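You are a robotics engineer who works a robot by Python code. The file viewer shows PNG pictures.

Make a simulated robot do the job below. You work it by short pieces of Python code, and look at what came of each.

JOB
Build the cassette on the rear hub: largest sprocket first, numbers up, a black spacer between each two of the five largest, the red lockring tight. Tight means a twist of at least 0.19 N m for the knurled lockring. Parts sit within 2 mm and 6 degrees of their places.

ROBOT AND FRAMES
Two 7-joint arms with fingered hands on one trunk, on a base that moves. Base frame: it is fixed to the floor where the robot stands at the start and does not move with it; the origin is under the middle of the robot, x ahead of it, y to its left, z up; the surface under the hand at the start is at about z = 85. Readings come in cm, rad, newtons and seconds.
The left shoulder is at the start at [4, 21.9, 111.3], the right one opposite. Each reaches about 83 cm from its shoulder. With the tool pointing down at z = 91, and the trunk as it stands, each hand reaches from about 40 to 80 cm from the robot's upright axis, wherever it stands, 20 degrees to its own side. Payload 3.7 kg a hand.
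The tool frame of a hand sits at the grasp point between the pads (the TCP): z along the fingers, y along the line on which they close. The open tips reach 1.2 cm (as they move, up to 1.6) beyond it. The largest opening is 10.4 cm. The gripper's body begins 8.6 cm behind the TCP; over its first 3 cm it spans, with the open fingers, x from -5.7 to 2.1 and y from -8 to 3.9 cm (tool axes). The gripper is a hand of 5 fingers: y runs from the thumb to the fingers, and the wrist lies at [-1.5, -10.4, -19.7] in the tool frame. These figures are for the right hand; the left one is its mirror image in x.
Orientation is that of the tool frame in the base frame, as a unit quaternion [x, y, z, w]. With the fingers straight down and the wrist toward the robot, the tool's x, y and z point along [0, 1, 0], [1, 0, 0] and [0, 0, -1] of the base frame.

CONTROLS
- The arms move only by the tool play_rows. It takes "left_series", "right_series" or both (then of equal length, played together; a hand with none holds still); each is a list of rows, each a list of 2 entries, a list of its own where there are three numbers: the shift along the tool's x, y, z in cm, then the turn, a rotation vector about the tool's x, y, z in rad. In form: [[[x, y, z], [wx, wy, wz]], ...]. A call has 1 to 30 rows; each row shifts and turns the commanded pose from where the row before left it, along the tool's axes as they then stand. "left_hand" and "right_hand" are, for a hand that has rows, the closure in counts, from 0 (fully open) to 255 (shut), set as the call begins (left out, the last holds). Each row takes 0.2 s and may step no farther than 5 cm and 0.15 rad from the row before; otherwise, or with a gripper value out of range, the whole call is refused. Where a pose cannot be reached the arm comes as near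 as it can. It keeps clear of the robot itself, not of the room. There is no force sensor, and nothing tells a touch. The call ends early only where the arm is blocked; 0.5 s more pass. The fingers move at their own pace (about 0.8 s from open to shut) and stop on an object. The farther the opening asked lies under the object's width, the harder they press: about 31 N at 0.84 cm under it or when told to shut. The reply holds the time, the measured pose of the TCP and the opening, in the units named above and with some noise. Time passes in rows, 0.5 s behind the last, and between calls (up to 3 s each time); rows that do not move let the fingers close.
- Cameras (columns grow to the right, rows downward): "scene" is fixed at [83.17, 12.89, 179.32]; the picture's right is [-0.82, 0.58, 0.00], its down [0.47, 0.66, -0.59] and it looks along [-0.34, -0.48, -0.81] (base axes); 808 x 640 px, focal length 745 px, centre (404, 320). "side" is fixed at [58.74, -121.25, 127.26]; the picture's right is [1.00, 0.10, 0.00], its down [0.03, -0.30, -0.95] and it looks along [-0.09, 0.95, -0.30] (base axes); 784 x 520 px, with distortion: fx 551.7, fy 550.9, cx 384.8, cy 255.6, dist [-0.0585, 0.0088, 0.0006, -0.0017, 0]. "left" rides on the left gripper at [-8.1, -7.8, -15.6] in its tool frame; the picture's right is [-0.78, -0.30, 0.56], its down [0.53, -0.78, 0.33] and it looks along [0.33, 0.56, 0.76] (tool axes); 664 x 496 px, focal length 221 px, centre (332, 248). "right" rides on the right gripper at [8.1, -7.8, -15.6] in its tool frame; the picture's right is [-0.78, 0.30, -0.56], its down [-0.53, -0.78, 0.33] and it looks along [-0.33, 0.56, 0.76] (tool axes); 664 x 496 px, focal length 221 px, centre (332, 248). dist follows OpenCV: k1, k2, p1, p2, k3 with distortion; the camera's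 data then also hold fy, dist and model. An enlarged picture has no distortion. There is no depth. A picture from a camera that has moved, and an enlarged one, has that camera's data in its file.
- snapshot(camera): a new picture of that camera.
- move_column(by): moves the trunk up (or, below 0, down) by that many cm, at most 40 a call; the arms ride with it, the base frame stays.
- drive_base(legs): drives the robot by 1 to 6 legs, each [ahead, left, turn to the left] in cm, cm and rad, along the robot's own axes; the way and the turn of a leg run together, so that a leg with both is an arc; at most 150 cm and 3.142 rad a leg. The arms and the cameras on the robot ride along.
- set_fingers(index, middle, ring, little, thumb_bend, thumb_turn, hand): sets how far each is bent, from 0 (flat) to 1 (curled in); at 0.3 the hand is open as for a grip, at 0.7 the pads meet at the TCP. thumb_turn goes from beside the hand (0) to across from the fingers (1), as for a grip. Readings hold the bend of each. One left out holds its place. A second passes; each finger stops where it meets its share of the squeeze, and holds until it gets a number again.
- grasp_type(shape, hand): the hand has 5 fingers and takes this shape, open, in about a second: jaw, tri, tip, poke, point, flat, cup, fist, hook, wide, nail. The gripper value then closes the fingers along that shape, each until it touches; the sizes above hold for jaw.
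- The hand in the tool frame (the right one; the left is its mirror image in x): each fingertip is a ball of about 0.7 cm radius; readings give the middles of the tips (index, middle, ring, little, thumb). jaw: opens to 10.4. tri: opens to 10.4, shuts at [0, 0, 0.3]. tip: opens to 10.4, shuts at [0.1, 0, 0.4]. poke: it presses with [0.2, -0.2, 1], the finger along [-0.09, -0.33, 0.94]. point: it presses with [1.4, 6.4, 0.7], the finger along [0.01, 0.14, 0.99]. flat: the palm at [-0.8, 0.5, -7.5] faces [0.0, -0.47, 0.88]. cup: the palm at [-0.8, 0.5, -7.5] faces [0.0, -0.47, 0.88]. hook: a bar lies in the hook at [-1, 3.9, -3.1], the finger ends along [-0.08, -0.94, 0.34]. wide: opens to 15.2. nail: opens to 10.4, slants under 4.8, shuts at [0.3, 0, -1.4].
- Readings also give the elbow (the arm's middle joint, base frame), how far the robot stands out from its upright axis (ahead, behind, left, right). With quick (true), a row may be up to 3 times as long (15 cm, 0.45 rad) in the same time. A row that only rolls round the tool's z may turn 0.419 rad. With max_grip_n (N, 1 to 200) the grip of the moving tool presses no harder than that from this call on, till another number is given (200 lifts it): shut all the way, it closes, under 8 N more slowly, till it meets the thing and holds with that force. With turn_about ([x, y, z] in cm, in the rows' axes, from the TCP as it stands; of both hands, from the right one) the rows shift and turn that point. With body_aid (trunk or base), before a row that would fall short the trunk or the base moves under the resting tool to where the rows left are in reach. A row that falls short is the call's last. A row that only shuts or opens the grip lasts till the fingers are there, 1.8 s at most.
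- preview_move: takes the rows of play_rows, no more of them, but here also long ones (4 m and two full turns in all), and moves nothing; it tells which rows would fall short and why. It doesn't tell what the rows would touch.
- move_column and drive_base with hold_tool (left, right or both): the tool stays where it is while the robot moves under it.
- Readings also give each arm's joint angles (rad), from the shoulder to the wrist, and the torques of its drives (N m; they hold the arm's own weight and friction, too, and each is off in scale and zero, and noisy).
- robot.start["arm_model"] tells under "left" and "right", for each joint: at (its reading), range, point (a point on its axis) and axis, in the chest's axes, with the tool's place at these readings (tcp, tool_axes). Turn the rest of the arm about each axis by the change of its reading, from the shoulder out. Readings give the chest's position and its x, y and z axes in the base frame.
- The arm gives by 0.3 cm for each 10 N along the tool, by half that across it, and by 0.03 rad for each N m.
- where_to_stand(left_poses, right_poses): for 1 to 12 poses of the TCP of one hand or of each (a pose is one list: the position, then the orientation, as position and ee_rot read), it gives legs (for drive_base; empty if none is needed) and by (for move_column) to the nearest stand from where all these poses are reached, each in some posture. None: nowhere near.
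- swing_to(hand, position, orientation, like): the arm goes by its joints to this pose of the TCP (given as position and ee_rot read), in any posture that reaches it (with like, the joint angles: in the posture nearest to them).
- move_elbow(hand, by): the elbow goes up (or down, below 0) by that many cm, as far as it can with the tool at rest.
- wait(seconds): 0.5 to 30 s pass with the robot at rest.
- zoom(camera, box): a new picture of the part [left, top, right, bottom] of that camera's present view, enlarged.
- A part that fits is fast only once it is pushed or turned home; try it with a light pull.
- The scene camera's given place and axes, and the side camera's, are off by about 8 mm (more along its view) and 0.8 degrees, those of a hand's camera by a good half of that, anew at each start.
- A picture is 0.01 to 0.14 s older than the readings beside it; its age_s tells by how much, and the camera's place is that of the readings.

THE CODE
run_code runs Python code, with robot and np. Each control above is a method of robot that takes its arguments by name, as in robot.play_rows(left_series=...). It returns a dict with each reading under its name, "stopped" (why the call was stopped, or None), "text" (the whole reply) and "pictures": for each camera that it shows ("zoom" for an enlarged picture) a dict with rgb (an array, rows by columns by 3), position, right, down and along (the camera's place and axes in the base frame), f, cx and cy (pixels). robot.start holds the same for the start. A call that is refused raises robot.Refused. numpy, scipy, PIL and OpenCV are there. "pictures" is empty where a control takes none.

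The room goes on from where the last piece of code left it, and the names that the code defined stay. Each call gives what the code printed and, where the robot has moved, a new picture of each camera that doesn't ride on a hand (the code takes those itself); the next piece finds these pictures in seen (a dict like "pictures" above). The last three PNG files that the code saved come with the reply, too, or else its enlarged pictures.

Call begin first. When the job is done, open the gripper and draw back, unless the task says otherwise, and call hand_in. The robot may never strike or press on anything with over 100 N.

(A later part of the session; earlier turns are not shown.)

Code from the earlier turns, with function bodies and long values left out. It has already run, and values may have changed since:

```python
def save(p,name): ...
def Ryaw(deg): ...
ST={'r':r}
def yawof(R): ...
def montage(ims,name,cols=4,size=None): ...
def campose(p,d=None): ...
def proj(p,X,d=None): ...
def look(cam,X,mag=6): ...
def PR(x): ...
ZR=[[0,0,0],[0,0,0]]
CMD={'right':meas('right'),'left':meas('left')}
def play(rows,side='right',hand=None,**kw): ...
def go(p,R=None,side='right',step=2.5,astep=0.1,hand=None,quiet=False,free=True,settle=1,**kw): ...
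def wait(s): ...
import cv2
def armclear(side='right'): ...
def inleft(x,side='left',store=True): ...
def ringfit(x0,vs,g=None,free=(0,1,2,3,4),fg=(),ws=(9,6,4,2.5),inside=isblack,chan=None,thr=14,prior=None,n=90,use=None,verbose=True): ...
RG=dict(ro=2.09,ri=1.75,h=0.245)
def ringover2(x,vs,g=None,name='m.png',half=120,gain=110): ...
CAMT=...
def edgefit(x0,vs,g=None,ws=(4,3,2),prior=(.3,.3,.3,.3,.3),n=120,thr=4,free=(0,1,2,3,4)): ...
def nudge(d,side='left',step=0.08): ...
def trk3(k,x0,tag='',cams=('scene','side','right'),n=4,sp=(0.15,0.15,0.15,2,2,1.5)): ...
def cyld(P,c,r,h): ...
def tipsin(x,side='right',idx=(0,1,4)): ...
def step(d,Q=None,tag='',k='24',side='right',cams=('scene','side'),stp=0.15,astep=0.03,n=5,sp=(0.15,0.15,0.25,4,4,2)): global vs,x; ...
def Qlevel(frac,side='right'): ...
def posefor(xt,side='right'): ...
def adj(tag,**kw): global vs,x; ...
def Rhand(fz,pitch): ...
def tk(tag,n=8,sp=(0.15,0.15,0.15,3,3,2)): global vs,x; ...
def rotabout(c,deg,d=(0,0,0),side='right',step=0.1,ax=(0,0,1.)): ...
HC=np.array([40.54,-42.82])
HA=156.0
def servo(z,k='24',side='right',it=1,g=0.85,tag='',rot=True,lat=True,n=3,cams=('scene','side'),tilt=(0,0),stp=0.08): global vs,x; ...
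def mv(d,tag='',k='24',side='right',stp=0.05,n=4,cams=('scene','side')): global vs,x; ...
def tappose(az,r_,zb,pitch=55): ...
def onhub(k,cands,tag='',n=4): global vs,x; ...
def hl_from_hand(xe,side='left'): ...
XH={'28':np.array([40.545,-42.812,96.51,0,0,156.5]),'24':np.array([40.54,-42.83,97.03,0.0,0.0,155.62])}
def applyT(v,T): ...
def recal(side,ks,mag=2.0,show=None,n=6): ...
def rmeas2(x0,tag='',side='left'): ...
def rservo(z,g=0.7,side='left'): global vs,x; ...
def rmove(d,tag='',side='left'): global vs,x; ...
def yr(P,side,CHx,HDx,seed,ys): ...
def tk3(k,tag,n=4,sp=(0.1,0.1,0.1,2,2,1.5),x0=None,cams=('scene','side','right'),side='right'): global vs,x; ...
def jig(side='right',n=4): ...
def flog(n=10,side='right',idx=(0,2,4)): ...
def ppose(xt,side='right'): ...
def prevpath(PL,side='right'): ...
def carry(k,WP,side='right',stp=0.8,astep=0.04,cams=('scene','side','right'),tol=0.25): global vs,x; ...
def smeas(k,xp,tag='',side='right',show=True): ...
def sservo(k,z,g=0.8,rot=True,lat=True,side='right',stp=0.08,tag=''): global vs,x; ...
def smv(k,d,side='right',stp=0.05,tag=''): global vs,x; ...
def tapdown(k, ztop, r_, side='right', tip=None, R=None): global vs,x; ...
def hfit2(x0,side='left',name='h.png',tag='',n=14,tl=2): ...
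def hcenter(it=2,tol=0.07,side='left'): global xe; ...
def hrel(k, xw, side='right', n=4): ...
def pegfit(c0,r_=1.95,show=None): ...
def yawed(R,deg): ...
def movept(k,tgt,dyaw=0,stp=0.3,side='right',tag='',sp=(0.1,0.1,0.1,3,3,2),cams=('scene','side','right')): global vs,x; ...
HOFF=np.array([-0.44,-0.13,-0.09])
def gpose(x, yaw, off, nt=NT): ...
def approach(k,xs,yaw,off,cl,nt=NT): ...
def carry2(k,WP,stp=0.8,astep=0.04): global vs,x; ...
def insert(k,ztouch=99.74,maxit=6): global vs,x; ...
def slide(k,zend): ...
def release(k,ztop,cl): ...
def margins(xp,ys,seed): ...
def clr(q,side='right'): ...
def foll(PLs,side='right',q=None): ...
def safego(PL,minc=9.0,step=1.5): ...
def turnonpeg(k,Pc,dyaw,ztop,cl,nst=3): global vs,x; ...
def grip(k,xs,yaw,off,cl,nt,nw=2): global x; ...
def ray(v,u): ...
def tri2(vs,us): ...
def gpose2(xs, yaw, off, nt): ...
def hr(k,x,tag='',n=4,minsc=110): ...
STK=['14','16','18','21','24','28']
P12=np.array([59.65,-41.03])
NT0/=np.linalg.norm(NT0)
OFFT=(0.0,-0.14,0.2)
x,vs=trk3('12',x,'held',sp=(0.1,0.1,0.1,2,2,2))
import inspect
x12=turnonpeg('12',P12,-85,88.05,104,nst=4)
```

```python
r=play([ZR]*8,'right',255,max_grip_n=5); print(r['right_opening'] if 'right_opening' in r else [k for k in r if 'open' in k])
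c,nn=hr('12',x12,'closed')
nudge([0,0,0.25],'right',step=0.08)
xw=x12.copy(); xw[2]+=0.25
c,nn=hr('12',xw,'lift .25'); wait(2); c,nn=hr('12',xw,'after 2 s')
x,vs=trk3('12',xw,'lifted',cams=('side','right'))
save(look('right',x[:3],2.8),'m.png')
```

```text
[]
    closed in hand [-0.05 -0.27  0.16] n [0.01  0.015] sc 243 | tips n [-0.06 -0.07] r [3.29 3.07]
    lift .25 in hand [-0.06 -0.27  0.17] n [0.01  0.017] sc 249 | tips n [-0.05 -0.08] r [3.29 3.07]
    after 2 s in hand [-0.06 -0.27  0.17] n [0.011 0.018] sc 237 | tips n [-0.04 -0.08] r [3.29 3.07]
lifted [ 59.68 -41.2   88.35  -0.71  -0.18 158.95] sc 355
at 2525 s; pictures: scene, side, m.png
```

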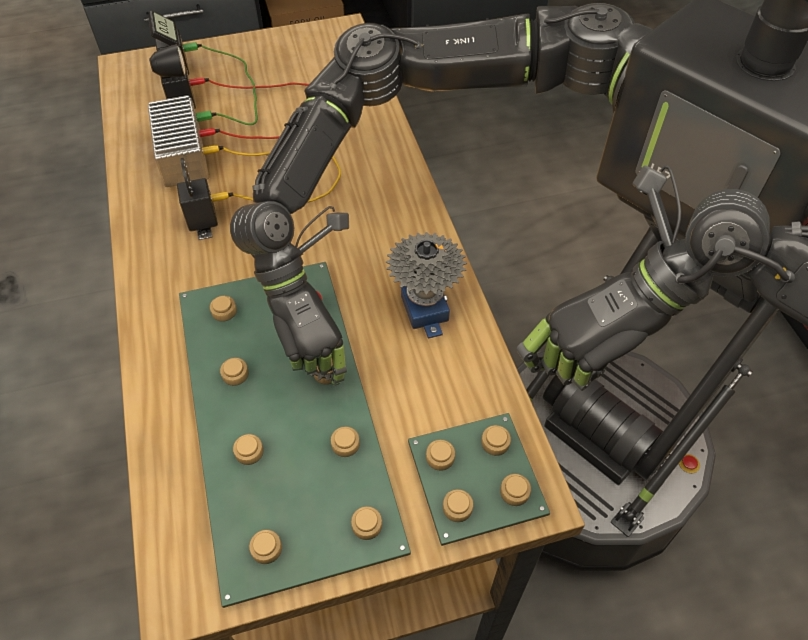

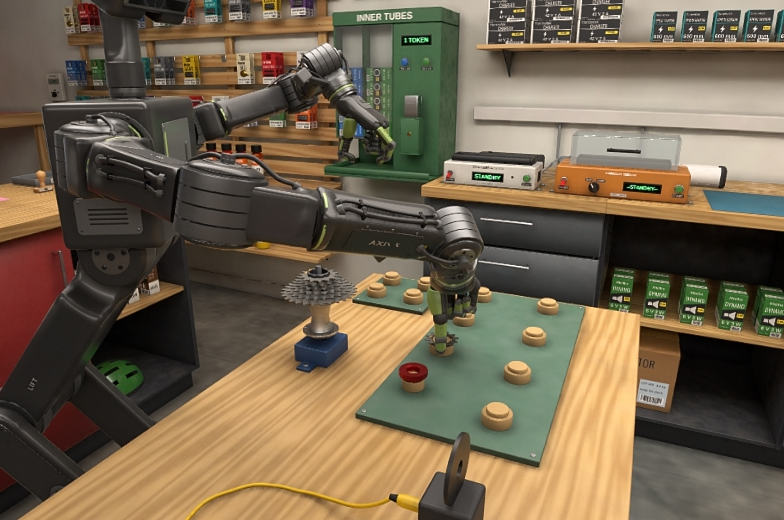

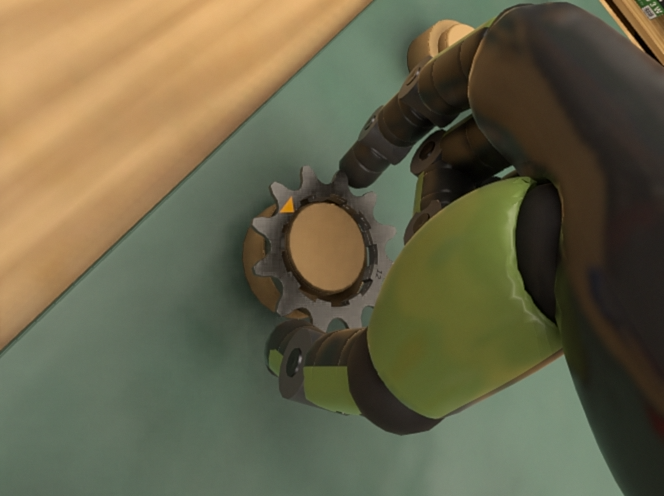

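```python
c0,n0=c.copy(),nn.copy()
nudge([-0.03,0.1,0.5],'right',step=0.1); xw=x.copy(); xw[:3]+=[-0.03,0.1,0.5]
c,nn=hr('12',xw,'lift .75'); assert np.linalg.norm(c-c0)<0.15 and np.linalg.norm(nn-n0)<0.08
nudge([0,0,1.0],'right',step=0.25); xw[2]+=1.0
c,nn=hr('12',xw,'lift 1.75'); assert np.linalg.norm(c-c0)<0.15 and np.linalg.norm(nn-n0)<0.08
x,vs=trk3('12',xw,'lifted',cams=('side','right')); inleft(x,'right')
WP=[[57,-41,92,0,0,HA],[55,-41,96,0,0,HA],[53.5,-41,102.6,0,0,HA],[47,-42,102.6,0,0,HA],[*HC,102.6,0,0,HA],[*HC,101.3,0,0,HA]]
ok=carry2('12',WP); print(ok)
montage([look('scene',x[:3],6)['rgb'],look('side',x[:3],6)['rgb'],look('right',x[:3],2.8)['rgb']],'m.png',cols=3,size=600)
```

```text
lift .75 in hand [-0.05 -0.27  0.17] n [0.013 0.017] sc 241 | tips n [-0.05 -0.08] r [3.29 3.07]
    lift 1.75 in hand [-0.04 -0.28  0.14] n [0.011 0.017] sc 236 | tips n [-0.07 -0.1 ] r [3.3  3.06]
lifted [ 59.56 -41.11  89.79  -0.36  -0.34 159.08] sc 332
      in right [-0.01 -0.22  0.29] n [ 0.006  0.02  -1.   ] zero dir 89.3 [[-0.04, 3.02, 0.36], [-0.86, -0.31, -5.66], [-0.06, -3.34, 0.28]]
    start in hand [-0.04 -0.28  0.14] n [0.01  0.017] sc 237 | tips n [-0.07 -0.1 ] r [3.31 3.06]
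    [ 57 -41  92] in hand [-0.05 -0.28  0.16] n [0.009 0.017] sc 226 | tips n [-0.05 -0.08] r [3.3  3.06]
    [ 55 -41  96] in hand [-0.04 -0.28  0.15] n [0.012 0.021] sc 230 | tips n [-0.05 -0.11] r [3.31 3.05]
    [ 53.5 -41.  102.6] in hand [-0.03 -0.3   0.12] n [0.01  0.023] sc 232 | tips n [-0.08 -0.15] r [3.32 3.04]
    [ 47.  -42.  102.6] in hand [-0.02 -0.3   0.11] n [0.008 0.024] sc 183 | tips n [-0.08 -0.16] r [3.33 3.03]
    [ 40.5 -42.8 102.6] in hand [-0.05 -0.28  0.16] n [0.003 0.014] sc 187 | tips n [-0.07 -0.08] r [3.3  3.06]
    [ 40.5 -42.8 101.3] in hand [-0.05 -0.28  0.15] n [0.006 0.021] sc 216 | tips n [-0.05 -0.1 ] r [3.3  3.06]
end [ 40.49 -42.83 101.44  -0.58   0.41 156.21] sc 419
      in right [ 0.01 -0.2   0.12] n [ 0.     0.031 -1.   ] zero dir 89.4 [[-0.04, 3.02, 0.36], [-0.86, -0.31, -5.66], [-0.06, -3.34, 0.28]]
([35.4, 23.3], [21.71, -75.74, 119.18])
True
at 2540 s; pictures: scene, side, m.png
```

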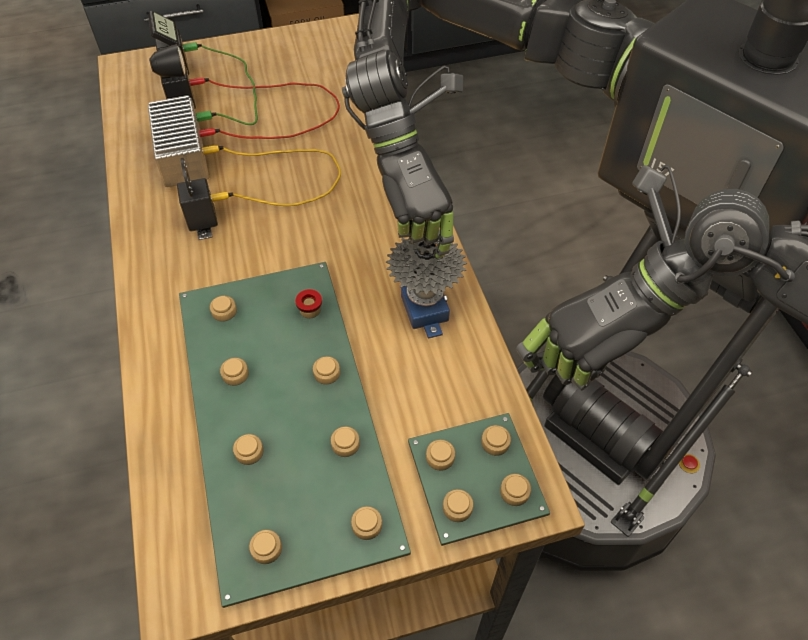

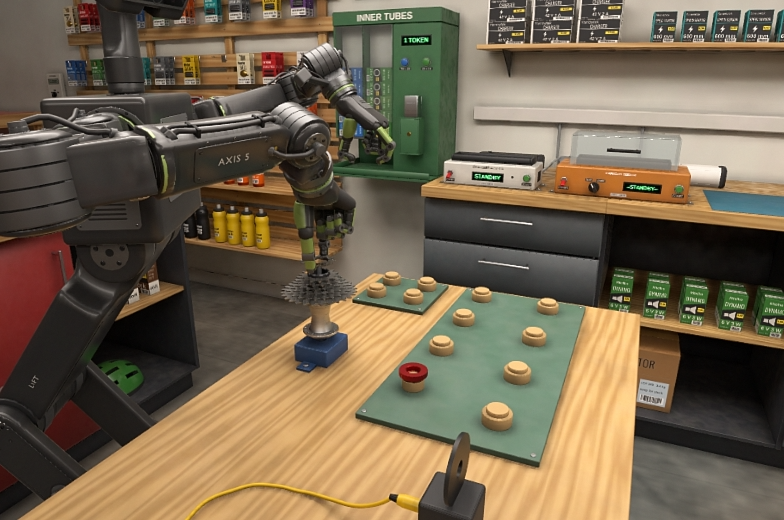

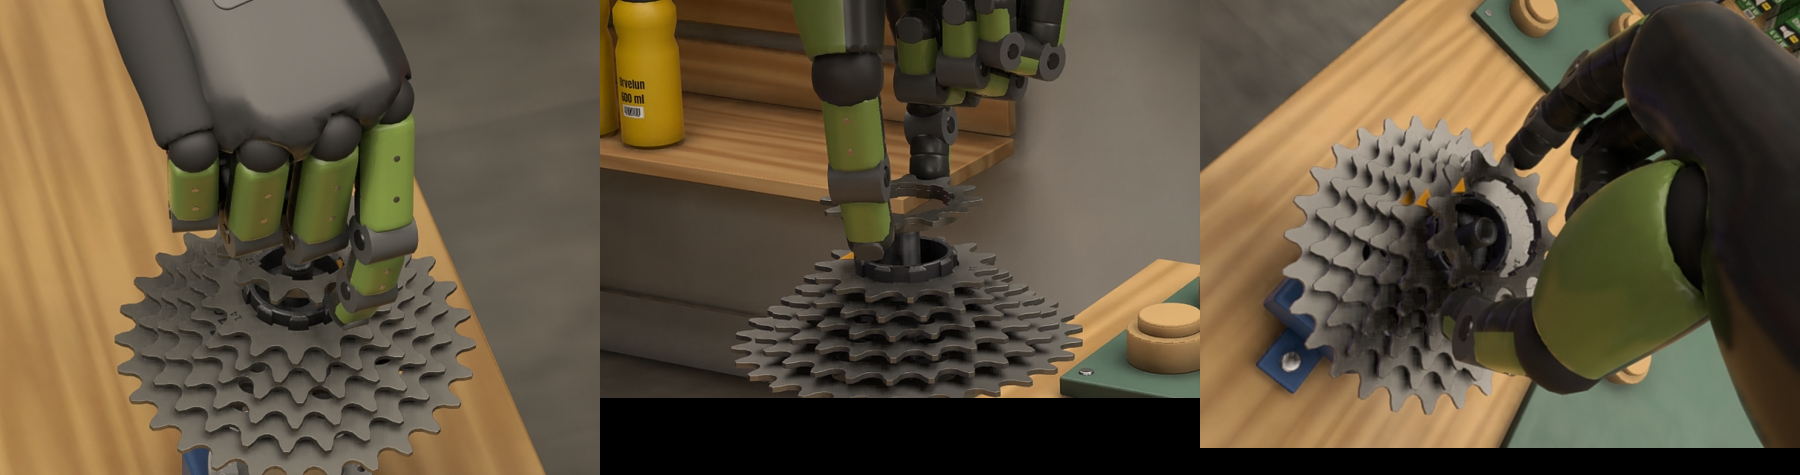

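```python
x,vs=smeas('12',x,'start')
sservo('12',100.8); sservo('12',100.45); sservo('12',100.25)
hr('12',x,'chk')
montage([v['rgb'] for v in vs],'m.png',cols=3,size=600)
```

```text
start | fixed off [-0.052  0.013] z 101.44 tilt [-0.2  0.4] zero 156.1 | hand+side off [-0.032  0.009] z 101.45 tilt [-0.4  0.4] zero 156.1 | all off [-0.033  0.012] z 101.45 tilt [-0.4  0.6] zero 156.3 420
100.80 | fixed off [-0.045 -0.04 ] z 100.71 tilt [-0.1  0. ] zero 156.2 | hand+side off [-0.053 -0.022] z 100.70 tilt [-0.2 -0.1] zero 155.9 | all off [-0.049 -0.029] z 100.71 tilt [-0.1  0.2] zero 155.9 424
100.45 | fixed off [-0.015 -0.009] z 100.56 tilt [ 0.1 -0.3] zero 156.1 | hand+side off [-0.015 -0.003] z 100.57 tilt [ 0.2 -0.3] zero 155.8 | all off [-0.013 -0.004] z 100.57 tilt [ 0.2 -0.1] zero 155.9 444
100.25 | fixed off [-0.044  0.045] z 100.21 tilt [ 0.3 -0.3] zero 156.0 | hand+side off [-0.05   0.049] z 100.21 tilt [ 0.2 -0.1] zero 155.9 | all off [-0.048  0.046] z 100.21 tilt [0.2 0.1] zero 156.0 444
    chk in hand [-0.06 -0.27  0.16] n [0.004 0.02 ] sc 201 | tips n [-0.04 -0.09] r [3.3  3.06]
at 2546 s; pictures: scene, side, m.png
```

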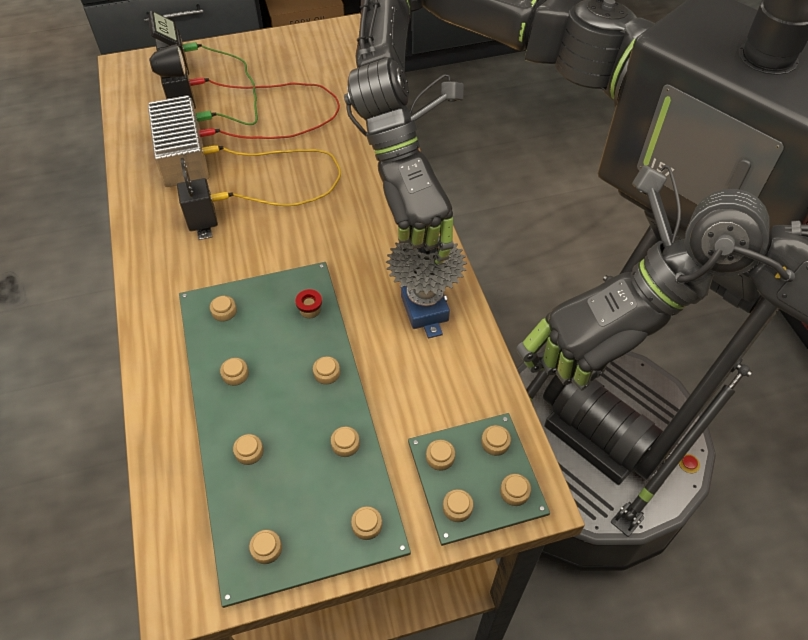

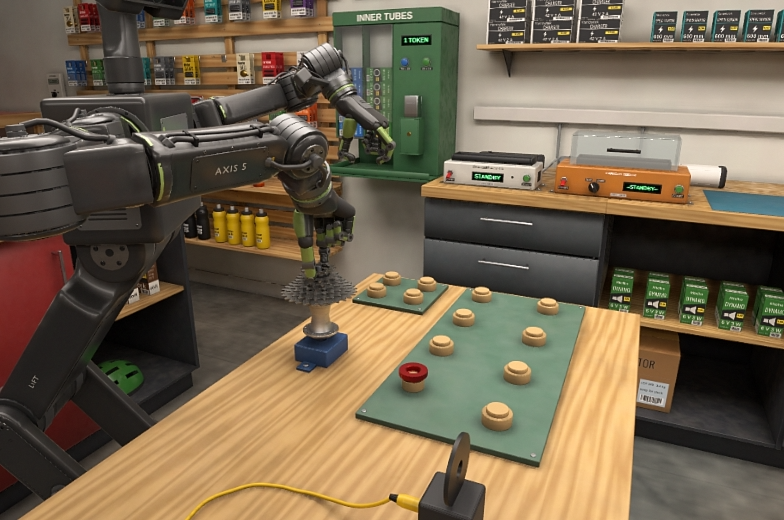

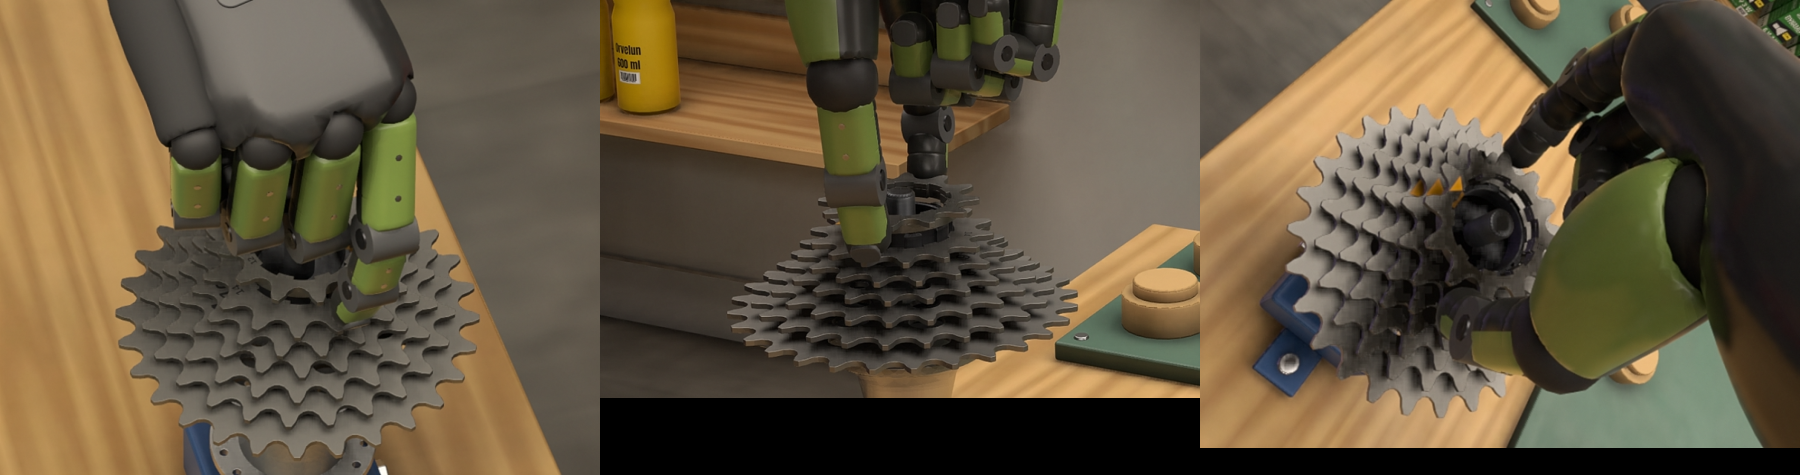

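```python
ok=insert('12',ztouch=100.07); print(ok)
hr('12',x,'chk')
montage([v['rgb'] for v in vs],'m.png',cols=3,size=600)
```

```text
100.15 | fixed off [-0.005  0.019] z 100.18 tilt [ 0.1 -0.3] zero 155.8 | hand+side off [-0.004  0.01 ] z 100.19 tilt [ 0.2 -0. ] zero 155.9 | all off [0.001 0.016] z 100.19 tilt [0.1 0.1] zero 156.0 439
99.92 | fixed off [-0.     0.012] z 99.58 tilt [ 0.5 -0.4] zero 156.7 | hand+side off [ 0.11  -0.005] z 99.61 tilt [ 0.2 -0.5] zero 156.2 | all off [ 0.031 -0.017] z 99.71 tilt [-1.3  2.9] zero 157.7 216
engaged
True
    chk in hand [ 0.14 -0.36  0.52] n [0.011 0.017] sc 136 | tips n [0.38 0.45] r [2.21 1.58]
at 2549 s; pictures: scene, side, m.png
```

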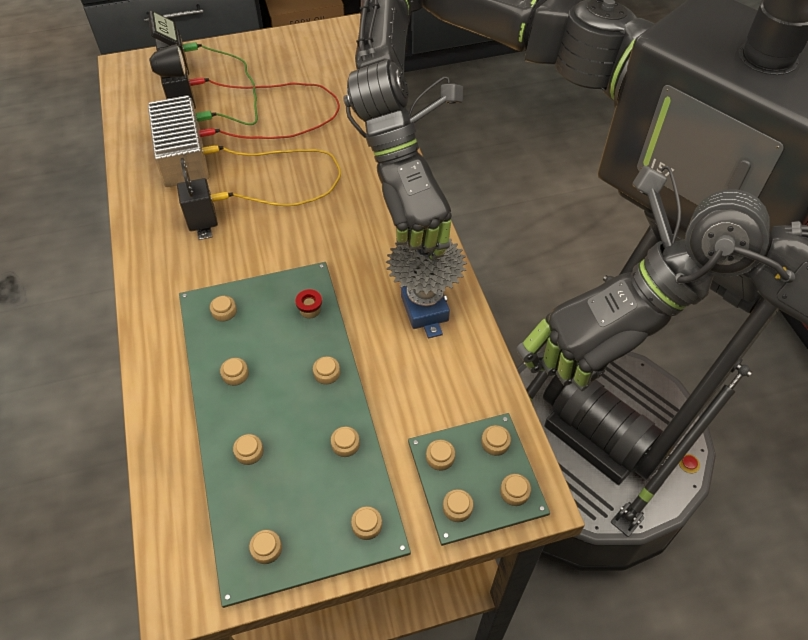

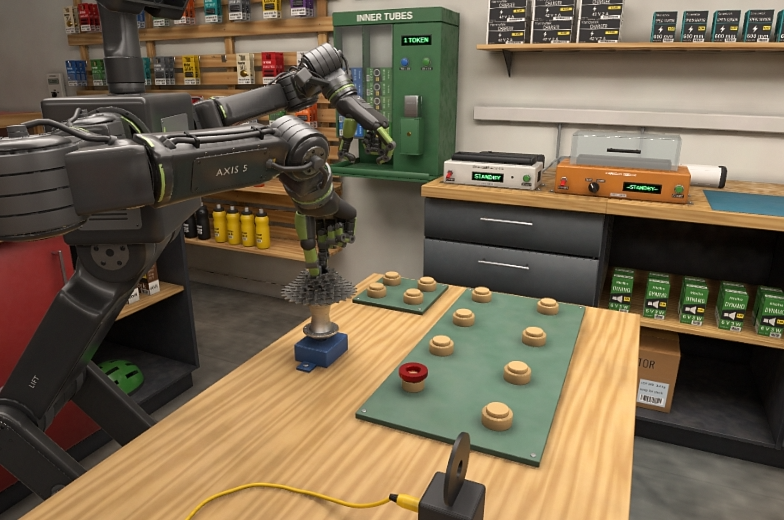

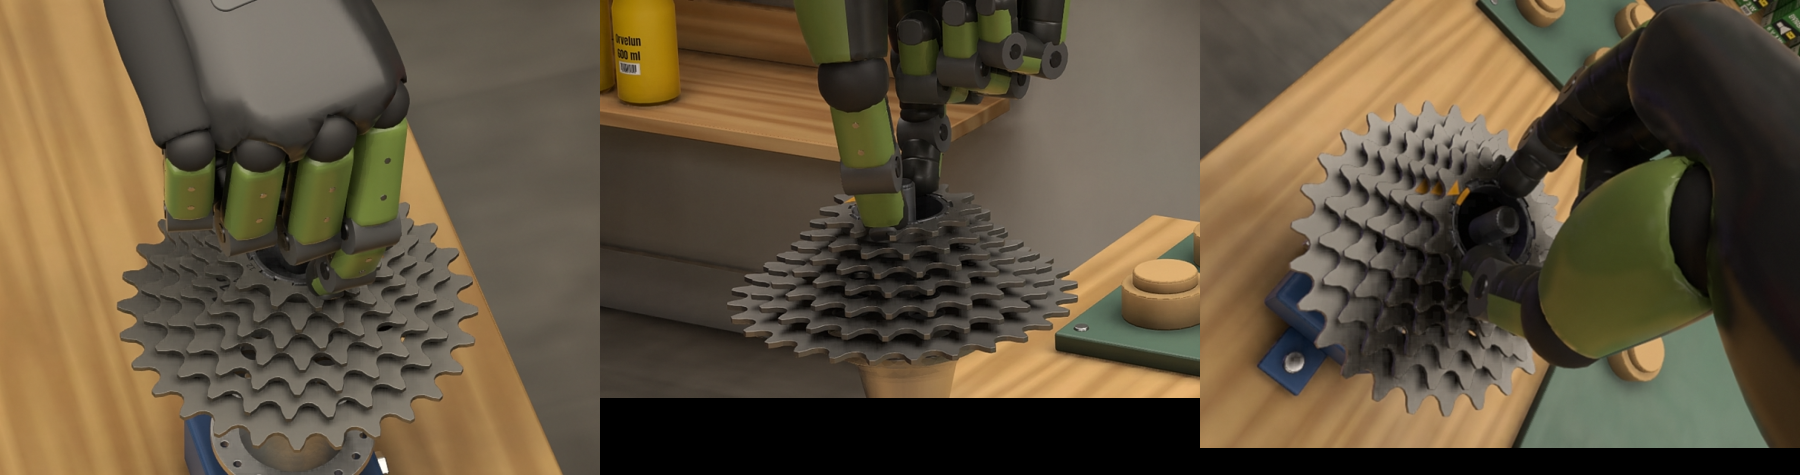

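```python
r=play([[[0,0,-0.4],[0,0,0]]]*3+[ZR],'right',150,max_grip_n=200)
nudge([0,0,3.0],'right',step=0.6)
print(np.array(ST['r']['right_fingertips']).round(2))
go([52,-52,108],Ryaw(70),step=2.0)
onhub('12',[[*HC,99.58,0,0,HA]]+[[*HC,99.9,a,b,HA] for a,b in ((7,0),(-7,0),(0,7),(0,-7))],'released')
montage([v['rgb'] for v in vs],'m.png',cols=2)
```

```text
[[ 0.03  2.77  0.49]
 [-0.93 -0.43 -4.7 ]
 [-2.5  -0.69 -5.67]
 [-3.61 -0.82 -6.3 ]
 [ 0.03 -3.06  0.34]]
go right [ 52. -52. 108.] yaw 70.0 err [-0.08 -0.11 -0.03] [ 0.07 -0.25  0.19] q [ 1.76  1.3  -1.48  1.63  2.05 -1.34 -0.7 ]
released [ 40.55 -42.79  99.58   0.16   0.08 155.85] sc 561
at 2555 s; pictures: scene, side, m.png
```

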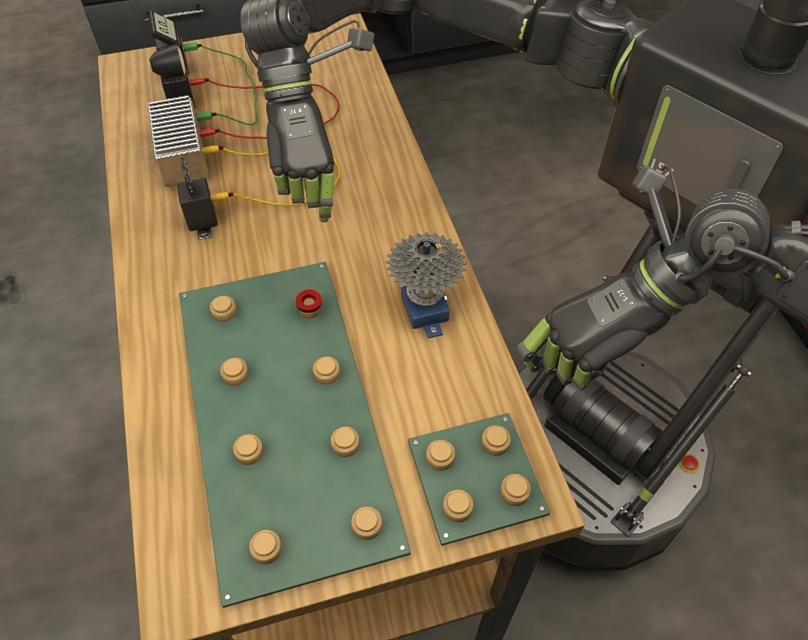

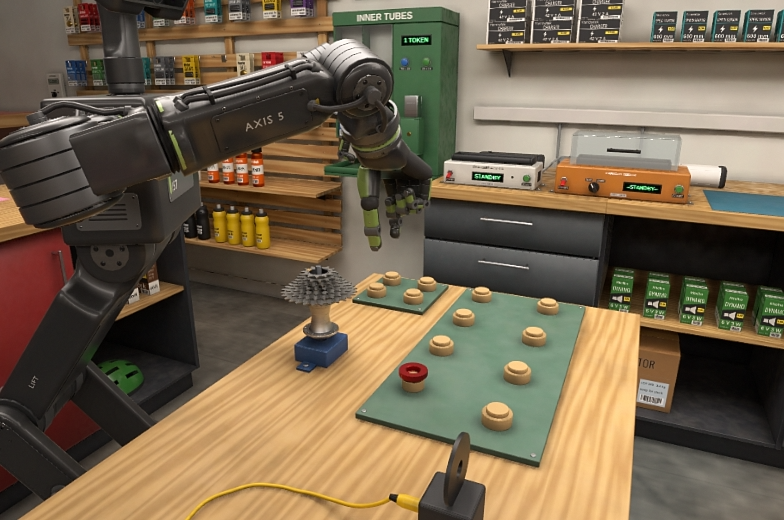

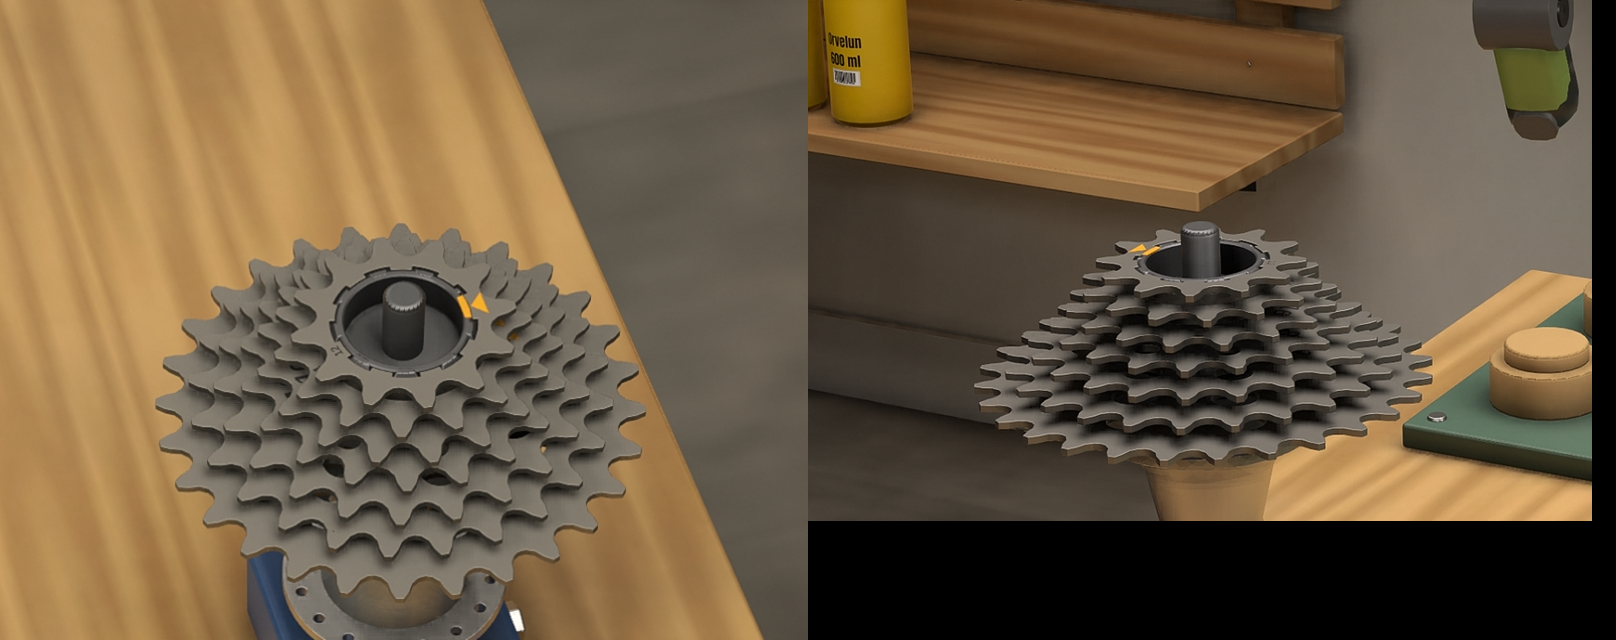

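```python
print(type(XH), XH if len(str(XH))<900 else str(XH)[:900])
XH['12']=x.copy(); STK=['12']+STK if '12' not in STK else STK
LK=np.array([55.5,-52.3,88.7])
v1=look('scene',LK,6); v2=look('side',LK,6)
def crop(v,X,h=140,s=4):
    u=proj(v,X)[0].astype(int); im=v['rgb'][max(0,u[1]-h):u[1]+h,max(0,u[0]-h):u[0]+h]
    return cv2.resize(np.ascontiguousarray(im).astype(np.uint8),None,fx=s,fy=s,interpolation=cv2.INTER_CUBIC)
montage([crop(v1,LK,120,3),crop(v2,LK,120,3)],'m.png',cols=2)
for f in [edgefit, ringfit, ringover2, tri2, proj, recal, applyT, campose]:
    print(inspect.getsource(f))
```

```text
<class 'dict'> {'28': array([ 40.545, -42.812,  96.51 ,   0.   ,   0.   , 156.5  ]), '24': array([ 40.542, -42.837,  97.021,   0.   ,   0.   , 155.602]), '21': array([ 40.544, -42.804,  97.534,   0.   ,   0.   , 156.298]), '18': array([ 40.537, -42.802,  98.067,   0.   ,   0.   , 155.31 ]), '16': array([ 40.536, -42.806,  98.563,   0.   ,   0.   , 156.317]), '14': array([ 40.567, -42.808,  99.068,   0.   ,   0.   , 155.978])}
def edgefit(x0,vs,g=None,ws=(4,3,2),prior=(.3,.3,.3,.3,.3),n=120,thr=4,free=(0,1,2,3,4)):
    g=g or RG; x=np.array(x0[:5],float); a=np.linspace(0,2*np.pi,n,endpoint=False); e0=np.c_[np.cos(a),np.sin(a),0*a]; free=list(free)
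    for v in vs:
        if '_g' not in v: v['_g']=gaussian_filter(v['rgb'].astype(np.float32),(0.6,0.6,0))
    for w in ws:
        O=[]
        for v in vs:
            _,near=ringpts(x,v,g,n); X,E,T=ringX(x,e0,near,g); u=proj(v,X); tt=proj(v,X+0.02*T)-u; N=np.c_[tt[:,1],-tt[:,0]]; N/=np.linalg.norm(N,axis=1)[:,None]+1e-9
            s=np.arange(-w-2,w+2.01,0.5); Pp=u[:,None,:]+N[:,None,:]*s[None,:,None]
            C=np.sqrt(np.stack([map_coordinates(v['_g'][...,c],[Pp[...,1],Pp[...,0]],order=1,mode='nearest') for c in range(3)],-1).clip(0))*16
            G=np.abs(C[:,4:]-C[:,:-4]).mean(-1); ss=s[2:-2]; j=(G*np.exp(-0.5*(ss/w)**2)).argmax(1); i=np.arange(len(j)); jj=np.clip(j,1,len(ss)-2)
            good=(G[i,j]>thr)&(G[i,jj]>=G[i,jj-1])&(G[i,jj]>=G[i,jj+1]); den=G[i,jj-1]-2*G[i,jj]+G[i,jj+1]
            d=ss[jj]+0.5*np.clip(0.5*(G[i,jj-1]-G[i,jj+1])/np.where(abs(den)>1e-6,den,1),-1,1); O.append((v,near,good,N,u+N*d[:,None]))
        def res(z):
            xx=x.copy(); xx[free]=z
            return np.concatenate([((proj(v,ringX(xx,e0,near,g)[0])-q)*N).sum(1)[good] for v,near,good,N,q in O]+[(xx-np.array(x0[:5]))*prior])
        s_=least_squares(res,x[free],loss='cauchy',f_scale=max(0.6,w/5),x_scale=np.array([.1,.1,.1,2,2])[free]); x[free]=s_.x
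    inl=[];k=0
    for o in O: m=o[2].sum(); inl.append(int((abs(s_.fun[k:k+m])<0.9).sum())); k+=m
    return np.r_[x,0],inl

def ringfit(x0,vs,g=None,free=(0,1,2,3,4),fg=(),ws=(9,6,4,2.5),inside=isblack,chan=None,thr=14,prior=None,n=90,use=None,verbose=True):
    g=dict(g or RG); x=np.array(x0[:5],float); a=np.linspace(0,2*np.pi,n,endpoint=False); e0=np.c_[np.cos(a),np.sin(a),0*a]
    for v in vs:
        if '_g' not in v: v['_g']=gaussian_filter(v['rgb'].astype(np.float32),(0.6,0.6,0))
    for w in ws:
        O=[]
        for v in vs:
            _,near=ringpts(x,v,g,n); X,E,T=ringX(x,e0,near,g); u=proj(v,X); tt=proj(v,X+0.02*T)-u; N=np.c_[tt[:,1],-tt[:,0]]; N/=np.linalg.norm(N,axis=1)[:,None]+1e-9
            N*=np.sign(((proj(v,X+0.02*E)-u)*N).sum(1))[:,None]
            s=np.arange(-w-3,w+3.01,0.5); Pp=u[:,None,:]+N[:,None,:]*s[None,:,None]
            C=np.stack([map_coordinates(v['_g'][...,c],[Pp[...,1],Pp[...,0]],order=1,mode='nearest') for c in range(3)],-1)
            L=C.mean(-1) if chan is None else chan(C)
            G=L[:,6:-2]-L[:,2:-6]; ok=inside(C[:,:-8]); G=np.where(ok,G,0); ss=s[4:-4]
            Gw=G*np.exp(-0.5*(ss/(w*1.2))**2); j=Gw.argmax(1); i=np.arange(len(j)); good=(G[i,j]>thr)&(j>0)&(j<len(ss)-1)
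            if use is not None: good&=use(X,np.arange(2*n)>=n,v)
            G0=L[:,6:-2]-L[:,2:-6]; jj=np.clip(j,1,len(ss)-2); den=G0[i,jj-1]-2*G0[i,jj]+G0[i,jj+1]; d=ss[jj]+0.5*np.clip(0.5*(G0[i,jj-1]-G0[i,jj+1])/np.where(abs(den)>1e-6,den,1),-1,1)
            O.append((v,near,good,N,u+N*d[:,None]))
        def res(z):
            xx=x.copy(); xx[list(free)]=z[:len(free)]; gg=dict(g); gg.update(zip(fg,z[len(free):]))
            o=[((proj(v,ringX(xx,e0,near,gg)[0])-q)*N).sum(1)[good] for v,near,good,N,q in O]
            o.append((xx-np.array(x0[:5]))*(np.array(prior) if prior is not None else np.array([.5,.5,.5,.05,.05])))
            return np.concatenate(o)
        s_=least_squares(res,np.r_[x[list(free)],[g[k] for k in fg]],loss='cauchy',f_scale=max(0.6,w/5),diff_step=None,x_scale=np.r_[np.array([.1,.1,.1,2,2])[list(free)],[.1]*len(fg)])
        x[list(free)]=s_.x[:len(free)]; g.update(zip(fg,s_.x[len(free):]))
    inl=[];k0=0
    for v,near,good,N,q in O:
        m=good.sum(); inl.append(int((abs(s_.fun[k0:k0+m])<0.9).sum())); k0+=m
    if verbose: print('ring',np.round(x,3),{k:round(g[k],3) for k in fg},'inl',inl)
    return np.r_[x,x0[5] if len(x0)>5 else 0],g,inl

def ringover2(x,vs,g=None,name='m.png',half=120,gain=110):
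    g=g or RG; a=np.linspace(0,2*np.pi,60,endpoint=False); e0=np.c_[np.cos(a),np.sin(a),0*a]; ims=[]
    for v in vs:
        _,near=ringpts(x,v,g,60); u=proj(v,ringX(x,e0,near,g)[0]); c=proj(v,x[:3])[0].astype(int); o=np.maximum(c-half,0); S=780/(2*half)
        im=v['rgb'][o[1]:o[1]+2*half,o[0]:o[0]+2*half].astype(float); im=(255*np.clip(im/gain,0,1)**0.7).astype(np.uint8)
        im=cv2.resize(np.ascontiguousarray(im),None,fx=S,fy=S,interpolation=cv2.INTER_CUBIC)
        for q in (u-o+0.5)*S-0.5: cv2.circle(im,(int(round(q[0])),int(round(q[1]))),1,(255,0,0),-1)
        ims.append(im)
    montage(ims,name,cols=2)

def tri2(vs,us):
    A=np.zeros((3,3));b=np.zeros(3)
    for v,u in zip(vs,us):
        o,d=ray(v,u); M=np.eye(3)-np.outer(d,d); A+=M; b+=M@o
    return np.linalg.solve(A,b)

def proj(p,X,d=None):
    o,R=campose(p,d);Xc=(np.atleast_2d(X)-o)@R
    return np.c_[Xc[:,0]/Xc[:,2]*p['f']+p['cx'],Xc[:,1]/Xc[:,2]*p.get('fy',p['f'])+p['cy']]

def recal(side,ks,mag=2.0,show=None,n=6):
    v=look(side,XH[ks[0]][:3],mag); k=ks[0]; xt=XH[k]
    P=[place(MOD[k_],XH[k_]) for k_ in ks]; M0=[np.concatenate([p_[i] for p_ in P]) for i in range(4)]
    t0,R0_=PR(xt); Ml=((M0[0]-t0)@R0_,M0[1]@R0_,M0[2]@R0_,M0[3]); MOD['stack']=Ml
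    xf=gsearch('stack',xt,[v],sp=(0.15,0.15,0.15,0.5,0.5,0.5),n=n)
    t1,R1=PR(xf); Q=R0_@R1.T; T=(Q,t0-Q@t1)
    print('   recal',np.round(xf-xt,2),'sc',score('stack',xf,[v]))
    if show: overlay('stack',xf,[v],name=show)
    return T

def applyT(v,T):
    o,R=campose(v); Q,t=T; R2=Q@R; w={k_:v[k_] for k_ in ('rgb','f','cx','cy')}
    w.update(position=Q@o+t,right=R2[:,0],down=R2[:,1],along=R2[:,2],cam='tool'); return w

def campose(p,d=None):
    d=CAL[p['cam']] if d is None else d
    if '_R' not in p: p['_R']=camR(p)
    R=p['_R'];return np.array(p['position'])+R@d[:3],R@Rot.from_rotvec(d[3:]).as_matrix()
at 2555 s; pictures: m.png
```

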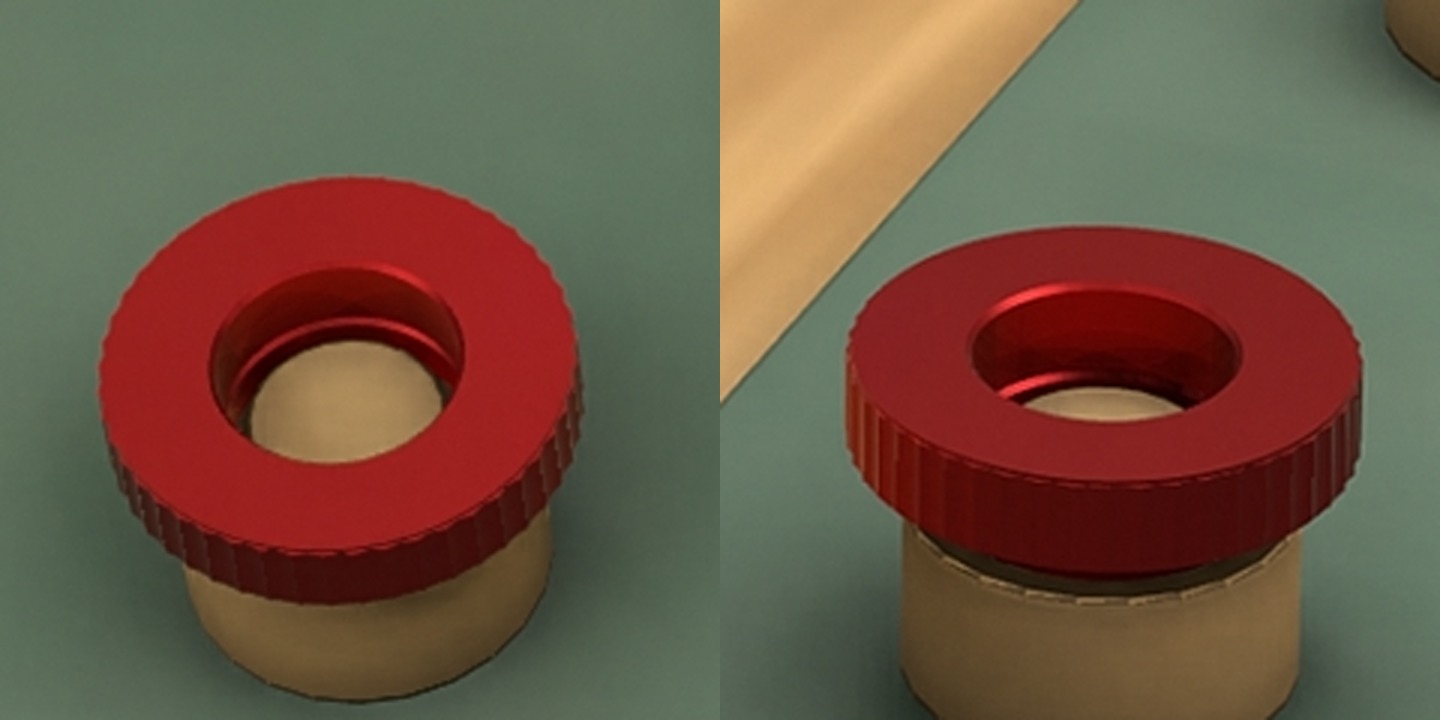

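```python
print(RG)
def redness(C): return C[...,0]-0.5*(C[...,1]+C[...,2])
def isred(C): return (C[...,0]>2.0*C[...,1]+5)&(C[...,0]>35)
def chanred(C): return -200*(C[...,0]-C[...,1])/(C[...,0]+C[...,1]+20)
c=tri2([v1,v2],[proj(v1,LK)[0].astype(int)-120+np.array([337,363])/3, proj(v2,LK)[0].astype(int)-120+np.array([1104-720,352])/3]); print(c)
GL={'ro':2.0,'ri':1.0,'h':0.8}
xl,GL,inl=ringfit(np.r_[c,0,0],[v1,v2],g=GL,fg=('ro','h'),inside=isred,chan=chanred,thr=25,use=lambda X,inner,v:~inner)
ringover2(xl,[v1,v2],g=GL,gain=220)
```

```text
{'ro': 2.09, 'ri': 1.75, 'h': 0.245}
[ 55.534 -52.336  88.484]
ring [ 55.689 -52.358  88.83    0.493   0.095] {'ro': np.float64(2.003), 'h': np.float64(0.768)} inl [78, 66]
at 2555 s; pictures: m.png
```

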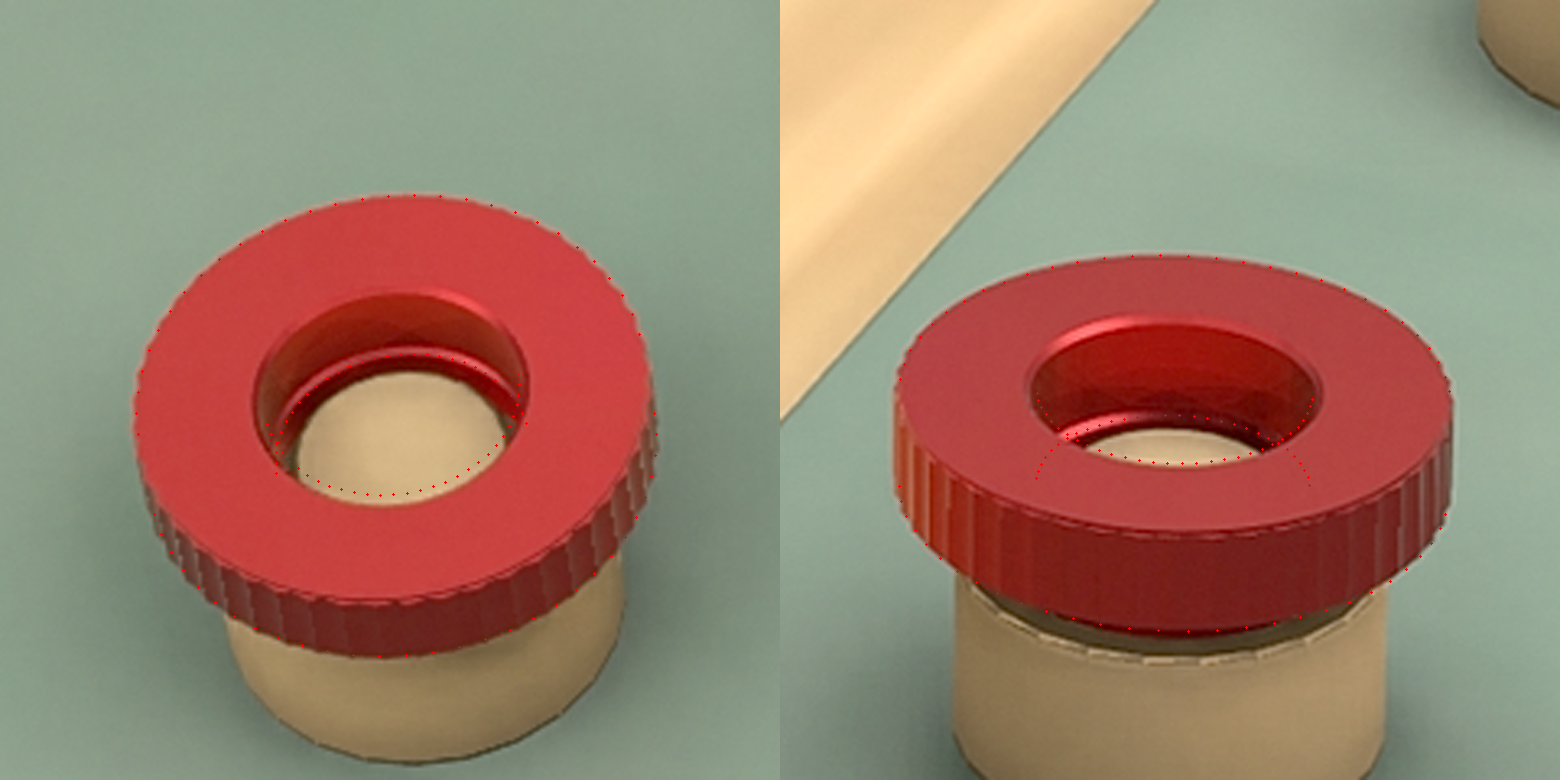

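```python
GL={'ro':2.0,'ri':1.08,'h':0.75}
def lfit(x0,vs,free=(0,1,2,3,4),ws=(9,6,4,2.5),prior=None,fg=(),thr=25):
    xx,g,inl=ringfit(np.array(x0[:5],float),vs,g=GL,free=free,fg=fg,inside=isred,chan=chanred,thr=thr,ws=ws,use=lambda X,inner,v:~inner,verbose=False,prior=prior,n=120)
    return (xx,inl) if not fg else (xx,inl,g)
def lrel(xw,tag='',side='right',minin=25):
    v=look(side,xw[:3],2.8); xx,inl=lfit(xw,[v],ws=(12,8,5,3,2.5)); t,Rd=PR(xx)
    o,Rc=campose(v); pos,A=CAMT[side]; c=pos+A.T@(Rc.T@(t-o))+HOFF; nn=A.T@(Rc.T@Rd[:,2])
    idx=[0,4] if ST['r']['right_shape'] in('tip','nail') else [0,1,4]; T=np.array(ST['r']['right_fingertips'])[idx]; D=T-c; h=D@nn
    print('   ',tag,'in hand',np.round(c,2),'n',np.round(nn[:2],3),'inl',inl,'| tips over top',np.round(h,2),'r',np.round(np.linalg.norm(D-np.outer(h,nn),axis=1),2))
    ST['lv']=(v,xx)
    if inl[0]<minin: save(v,'m.png'); raise RuntimeError('lost the ring')
    return c,nn
xl,inl=lfit(xl,[v1,v2],free=(0,1,2)); xl[3:5]=0; print(xl,inl); XL0=xl.copy()
OFFL=np.array([0,-0.14,0.08])
r=play([ZR]*4,'right',122,max_grip_n=200)
pg,Rg=gpose(xl,100,OFFL,NT0)
go(pg+[0,0,12],Rg,step=1.5,astep=0.06); print(armclear())
go(pg+[0,0,2.5],Rg,step=1.2); print(armclear())
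c,nn=lrel(xl,'above')
ringover2(ST['lv'][1],[ST['lv'][0]],g=GL,gain=220)
```

```text
[ 55.688 -52.354  88.826   0.      0.      0.   ] [101, 97]
go right [ 55.664 -52.217 100.908] yaw 100.0 err [-0.08  0.02  0.05] [-0.    0.04  0.1 ] q [ 1.6   1.06 -1.52  1.21  2.21 -1.54 -1.4 ]
([31.4, 30.4], [30.3, -69.92, 118.58])
go right [ 55.664 -52.217  91.408] yaw 100.0 err [-0.14 -0.11  0.09] [ 0.01 -0.07 -0.02] q [ 1.39  1.04 -1.52  1.18  2.19 -1.38 -1.54]
([30.3, 26.6], [30.47, -69.36, 114.91])
    above in hand [-0.25 -0.21  2.73] n [ 0.01 -0.01] inl [94] | tips over top [2.28 2.51] r [3.61 3.29]
at 2560 s; pictures: scene, side, m.png
```

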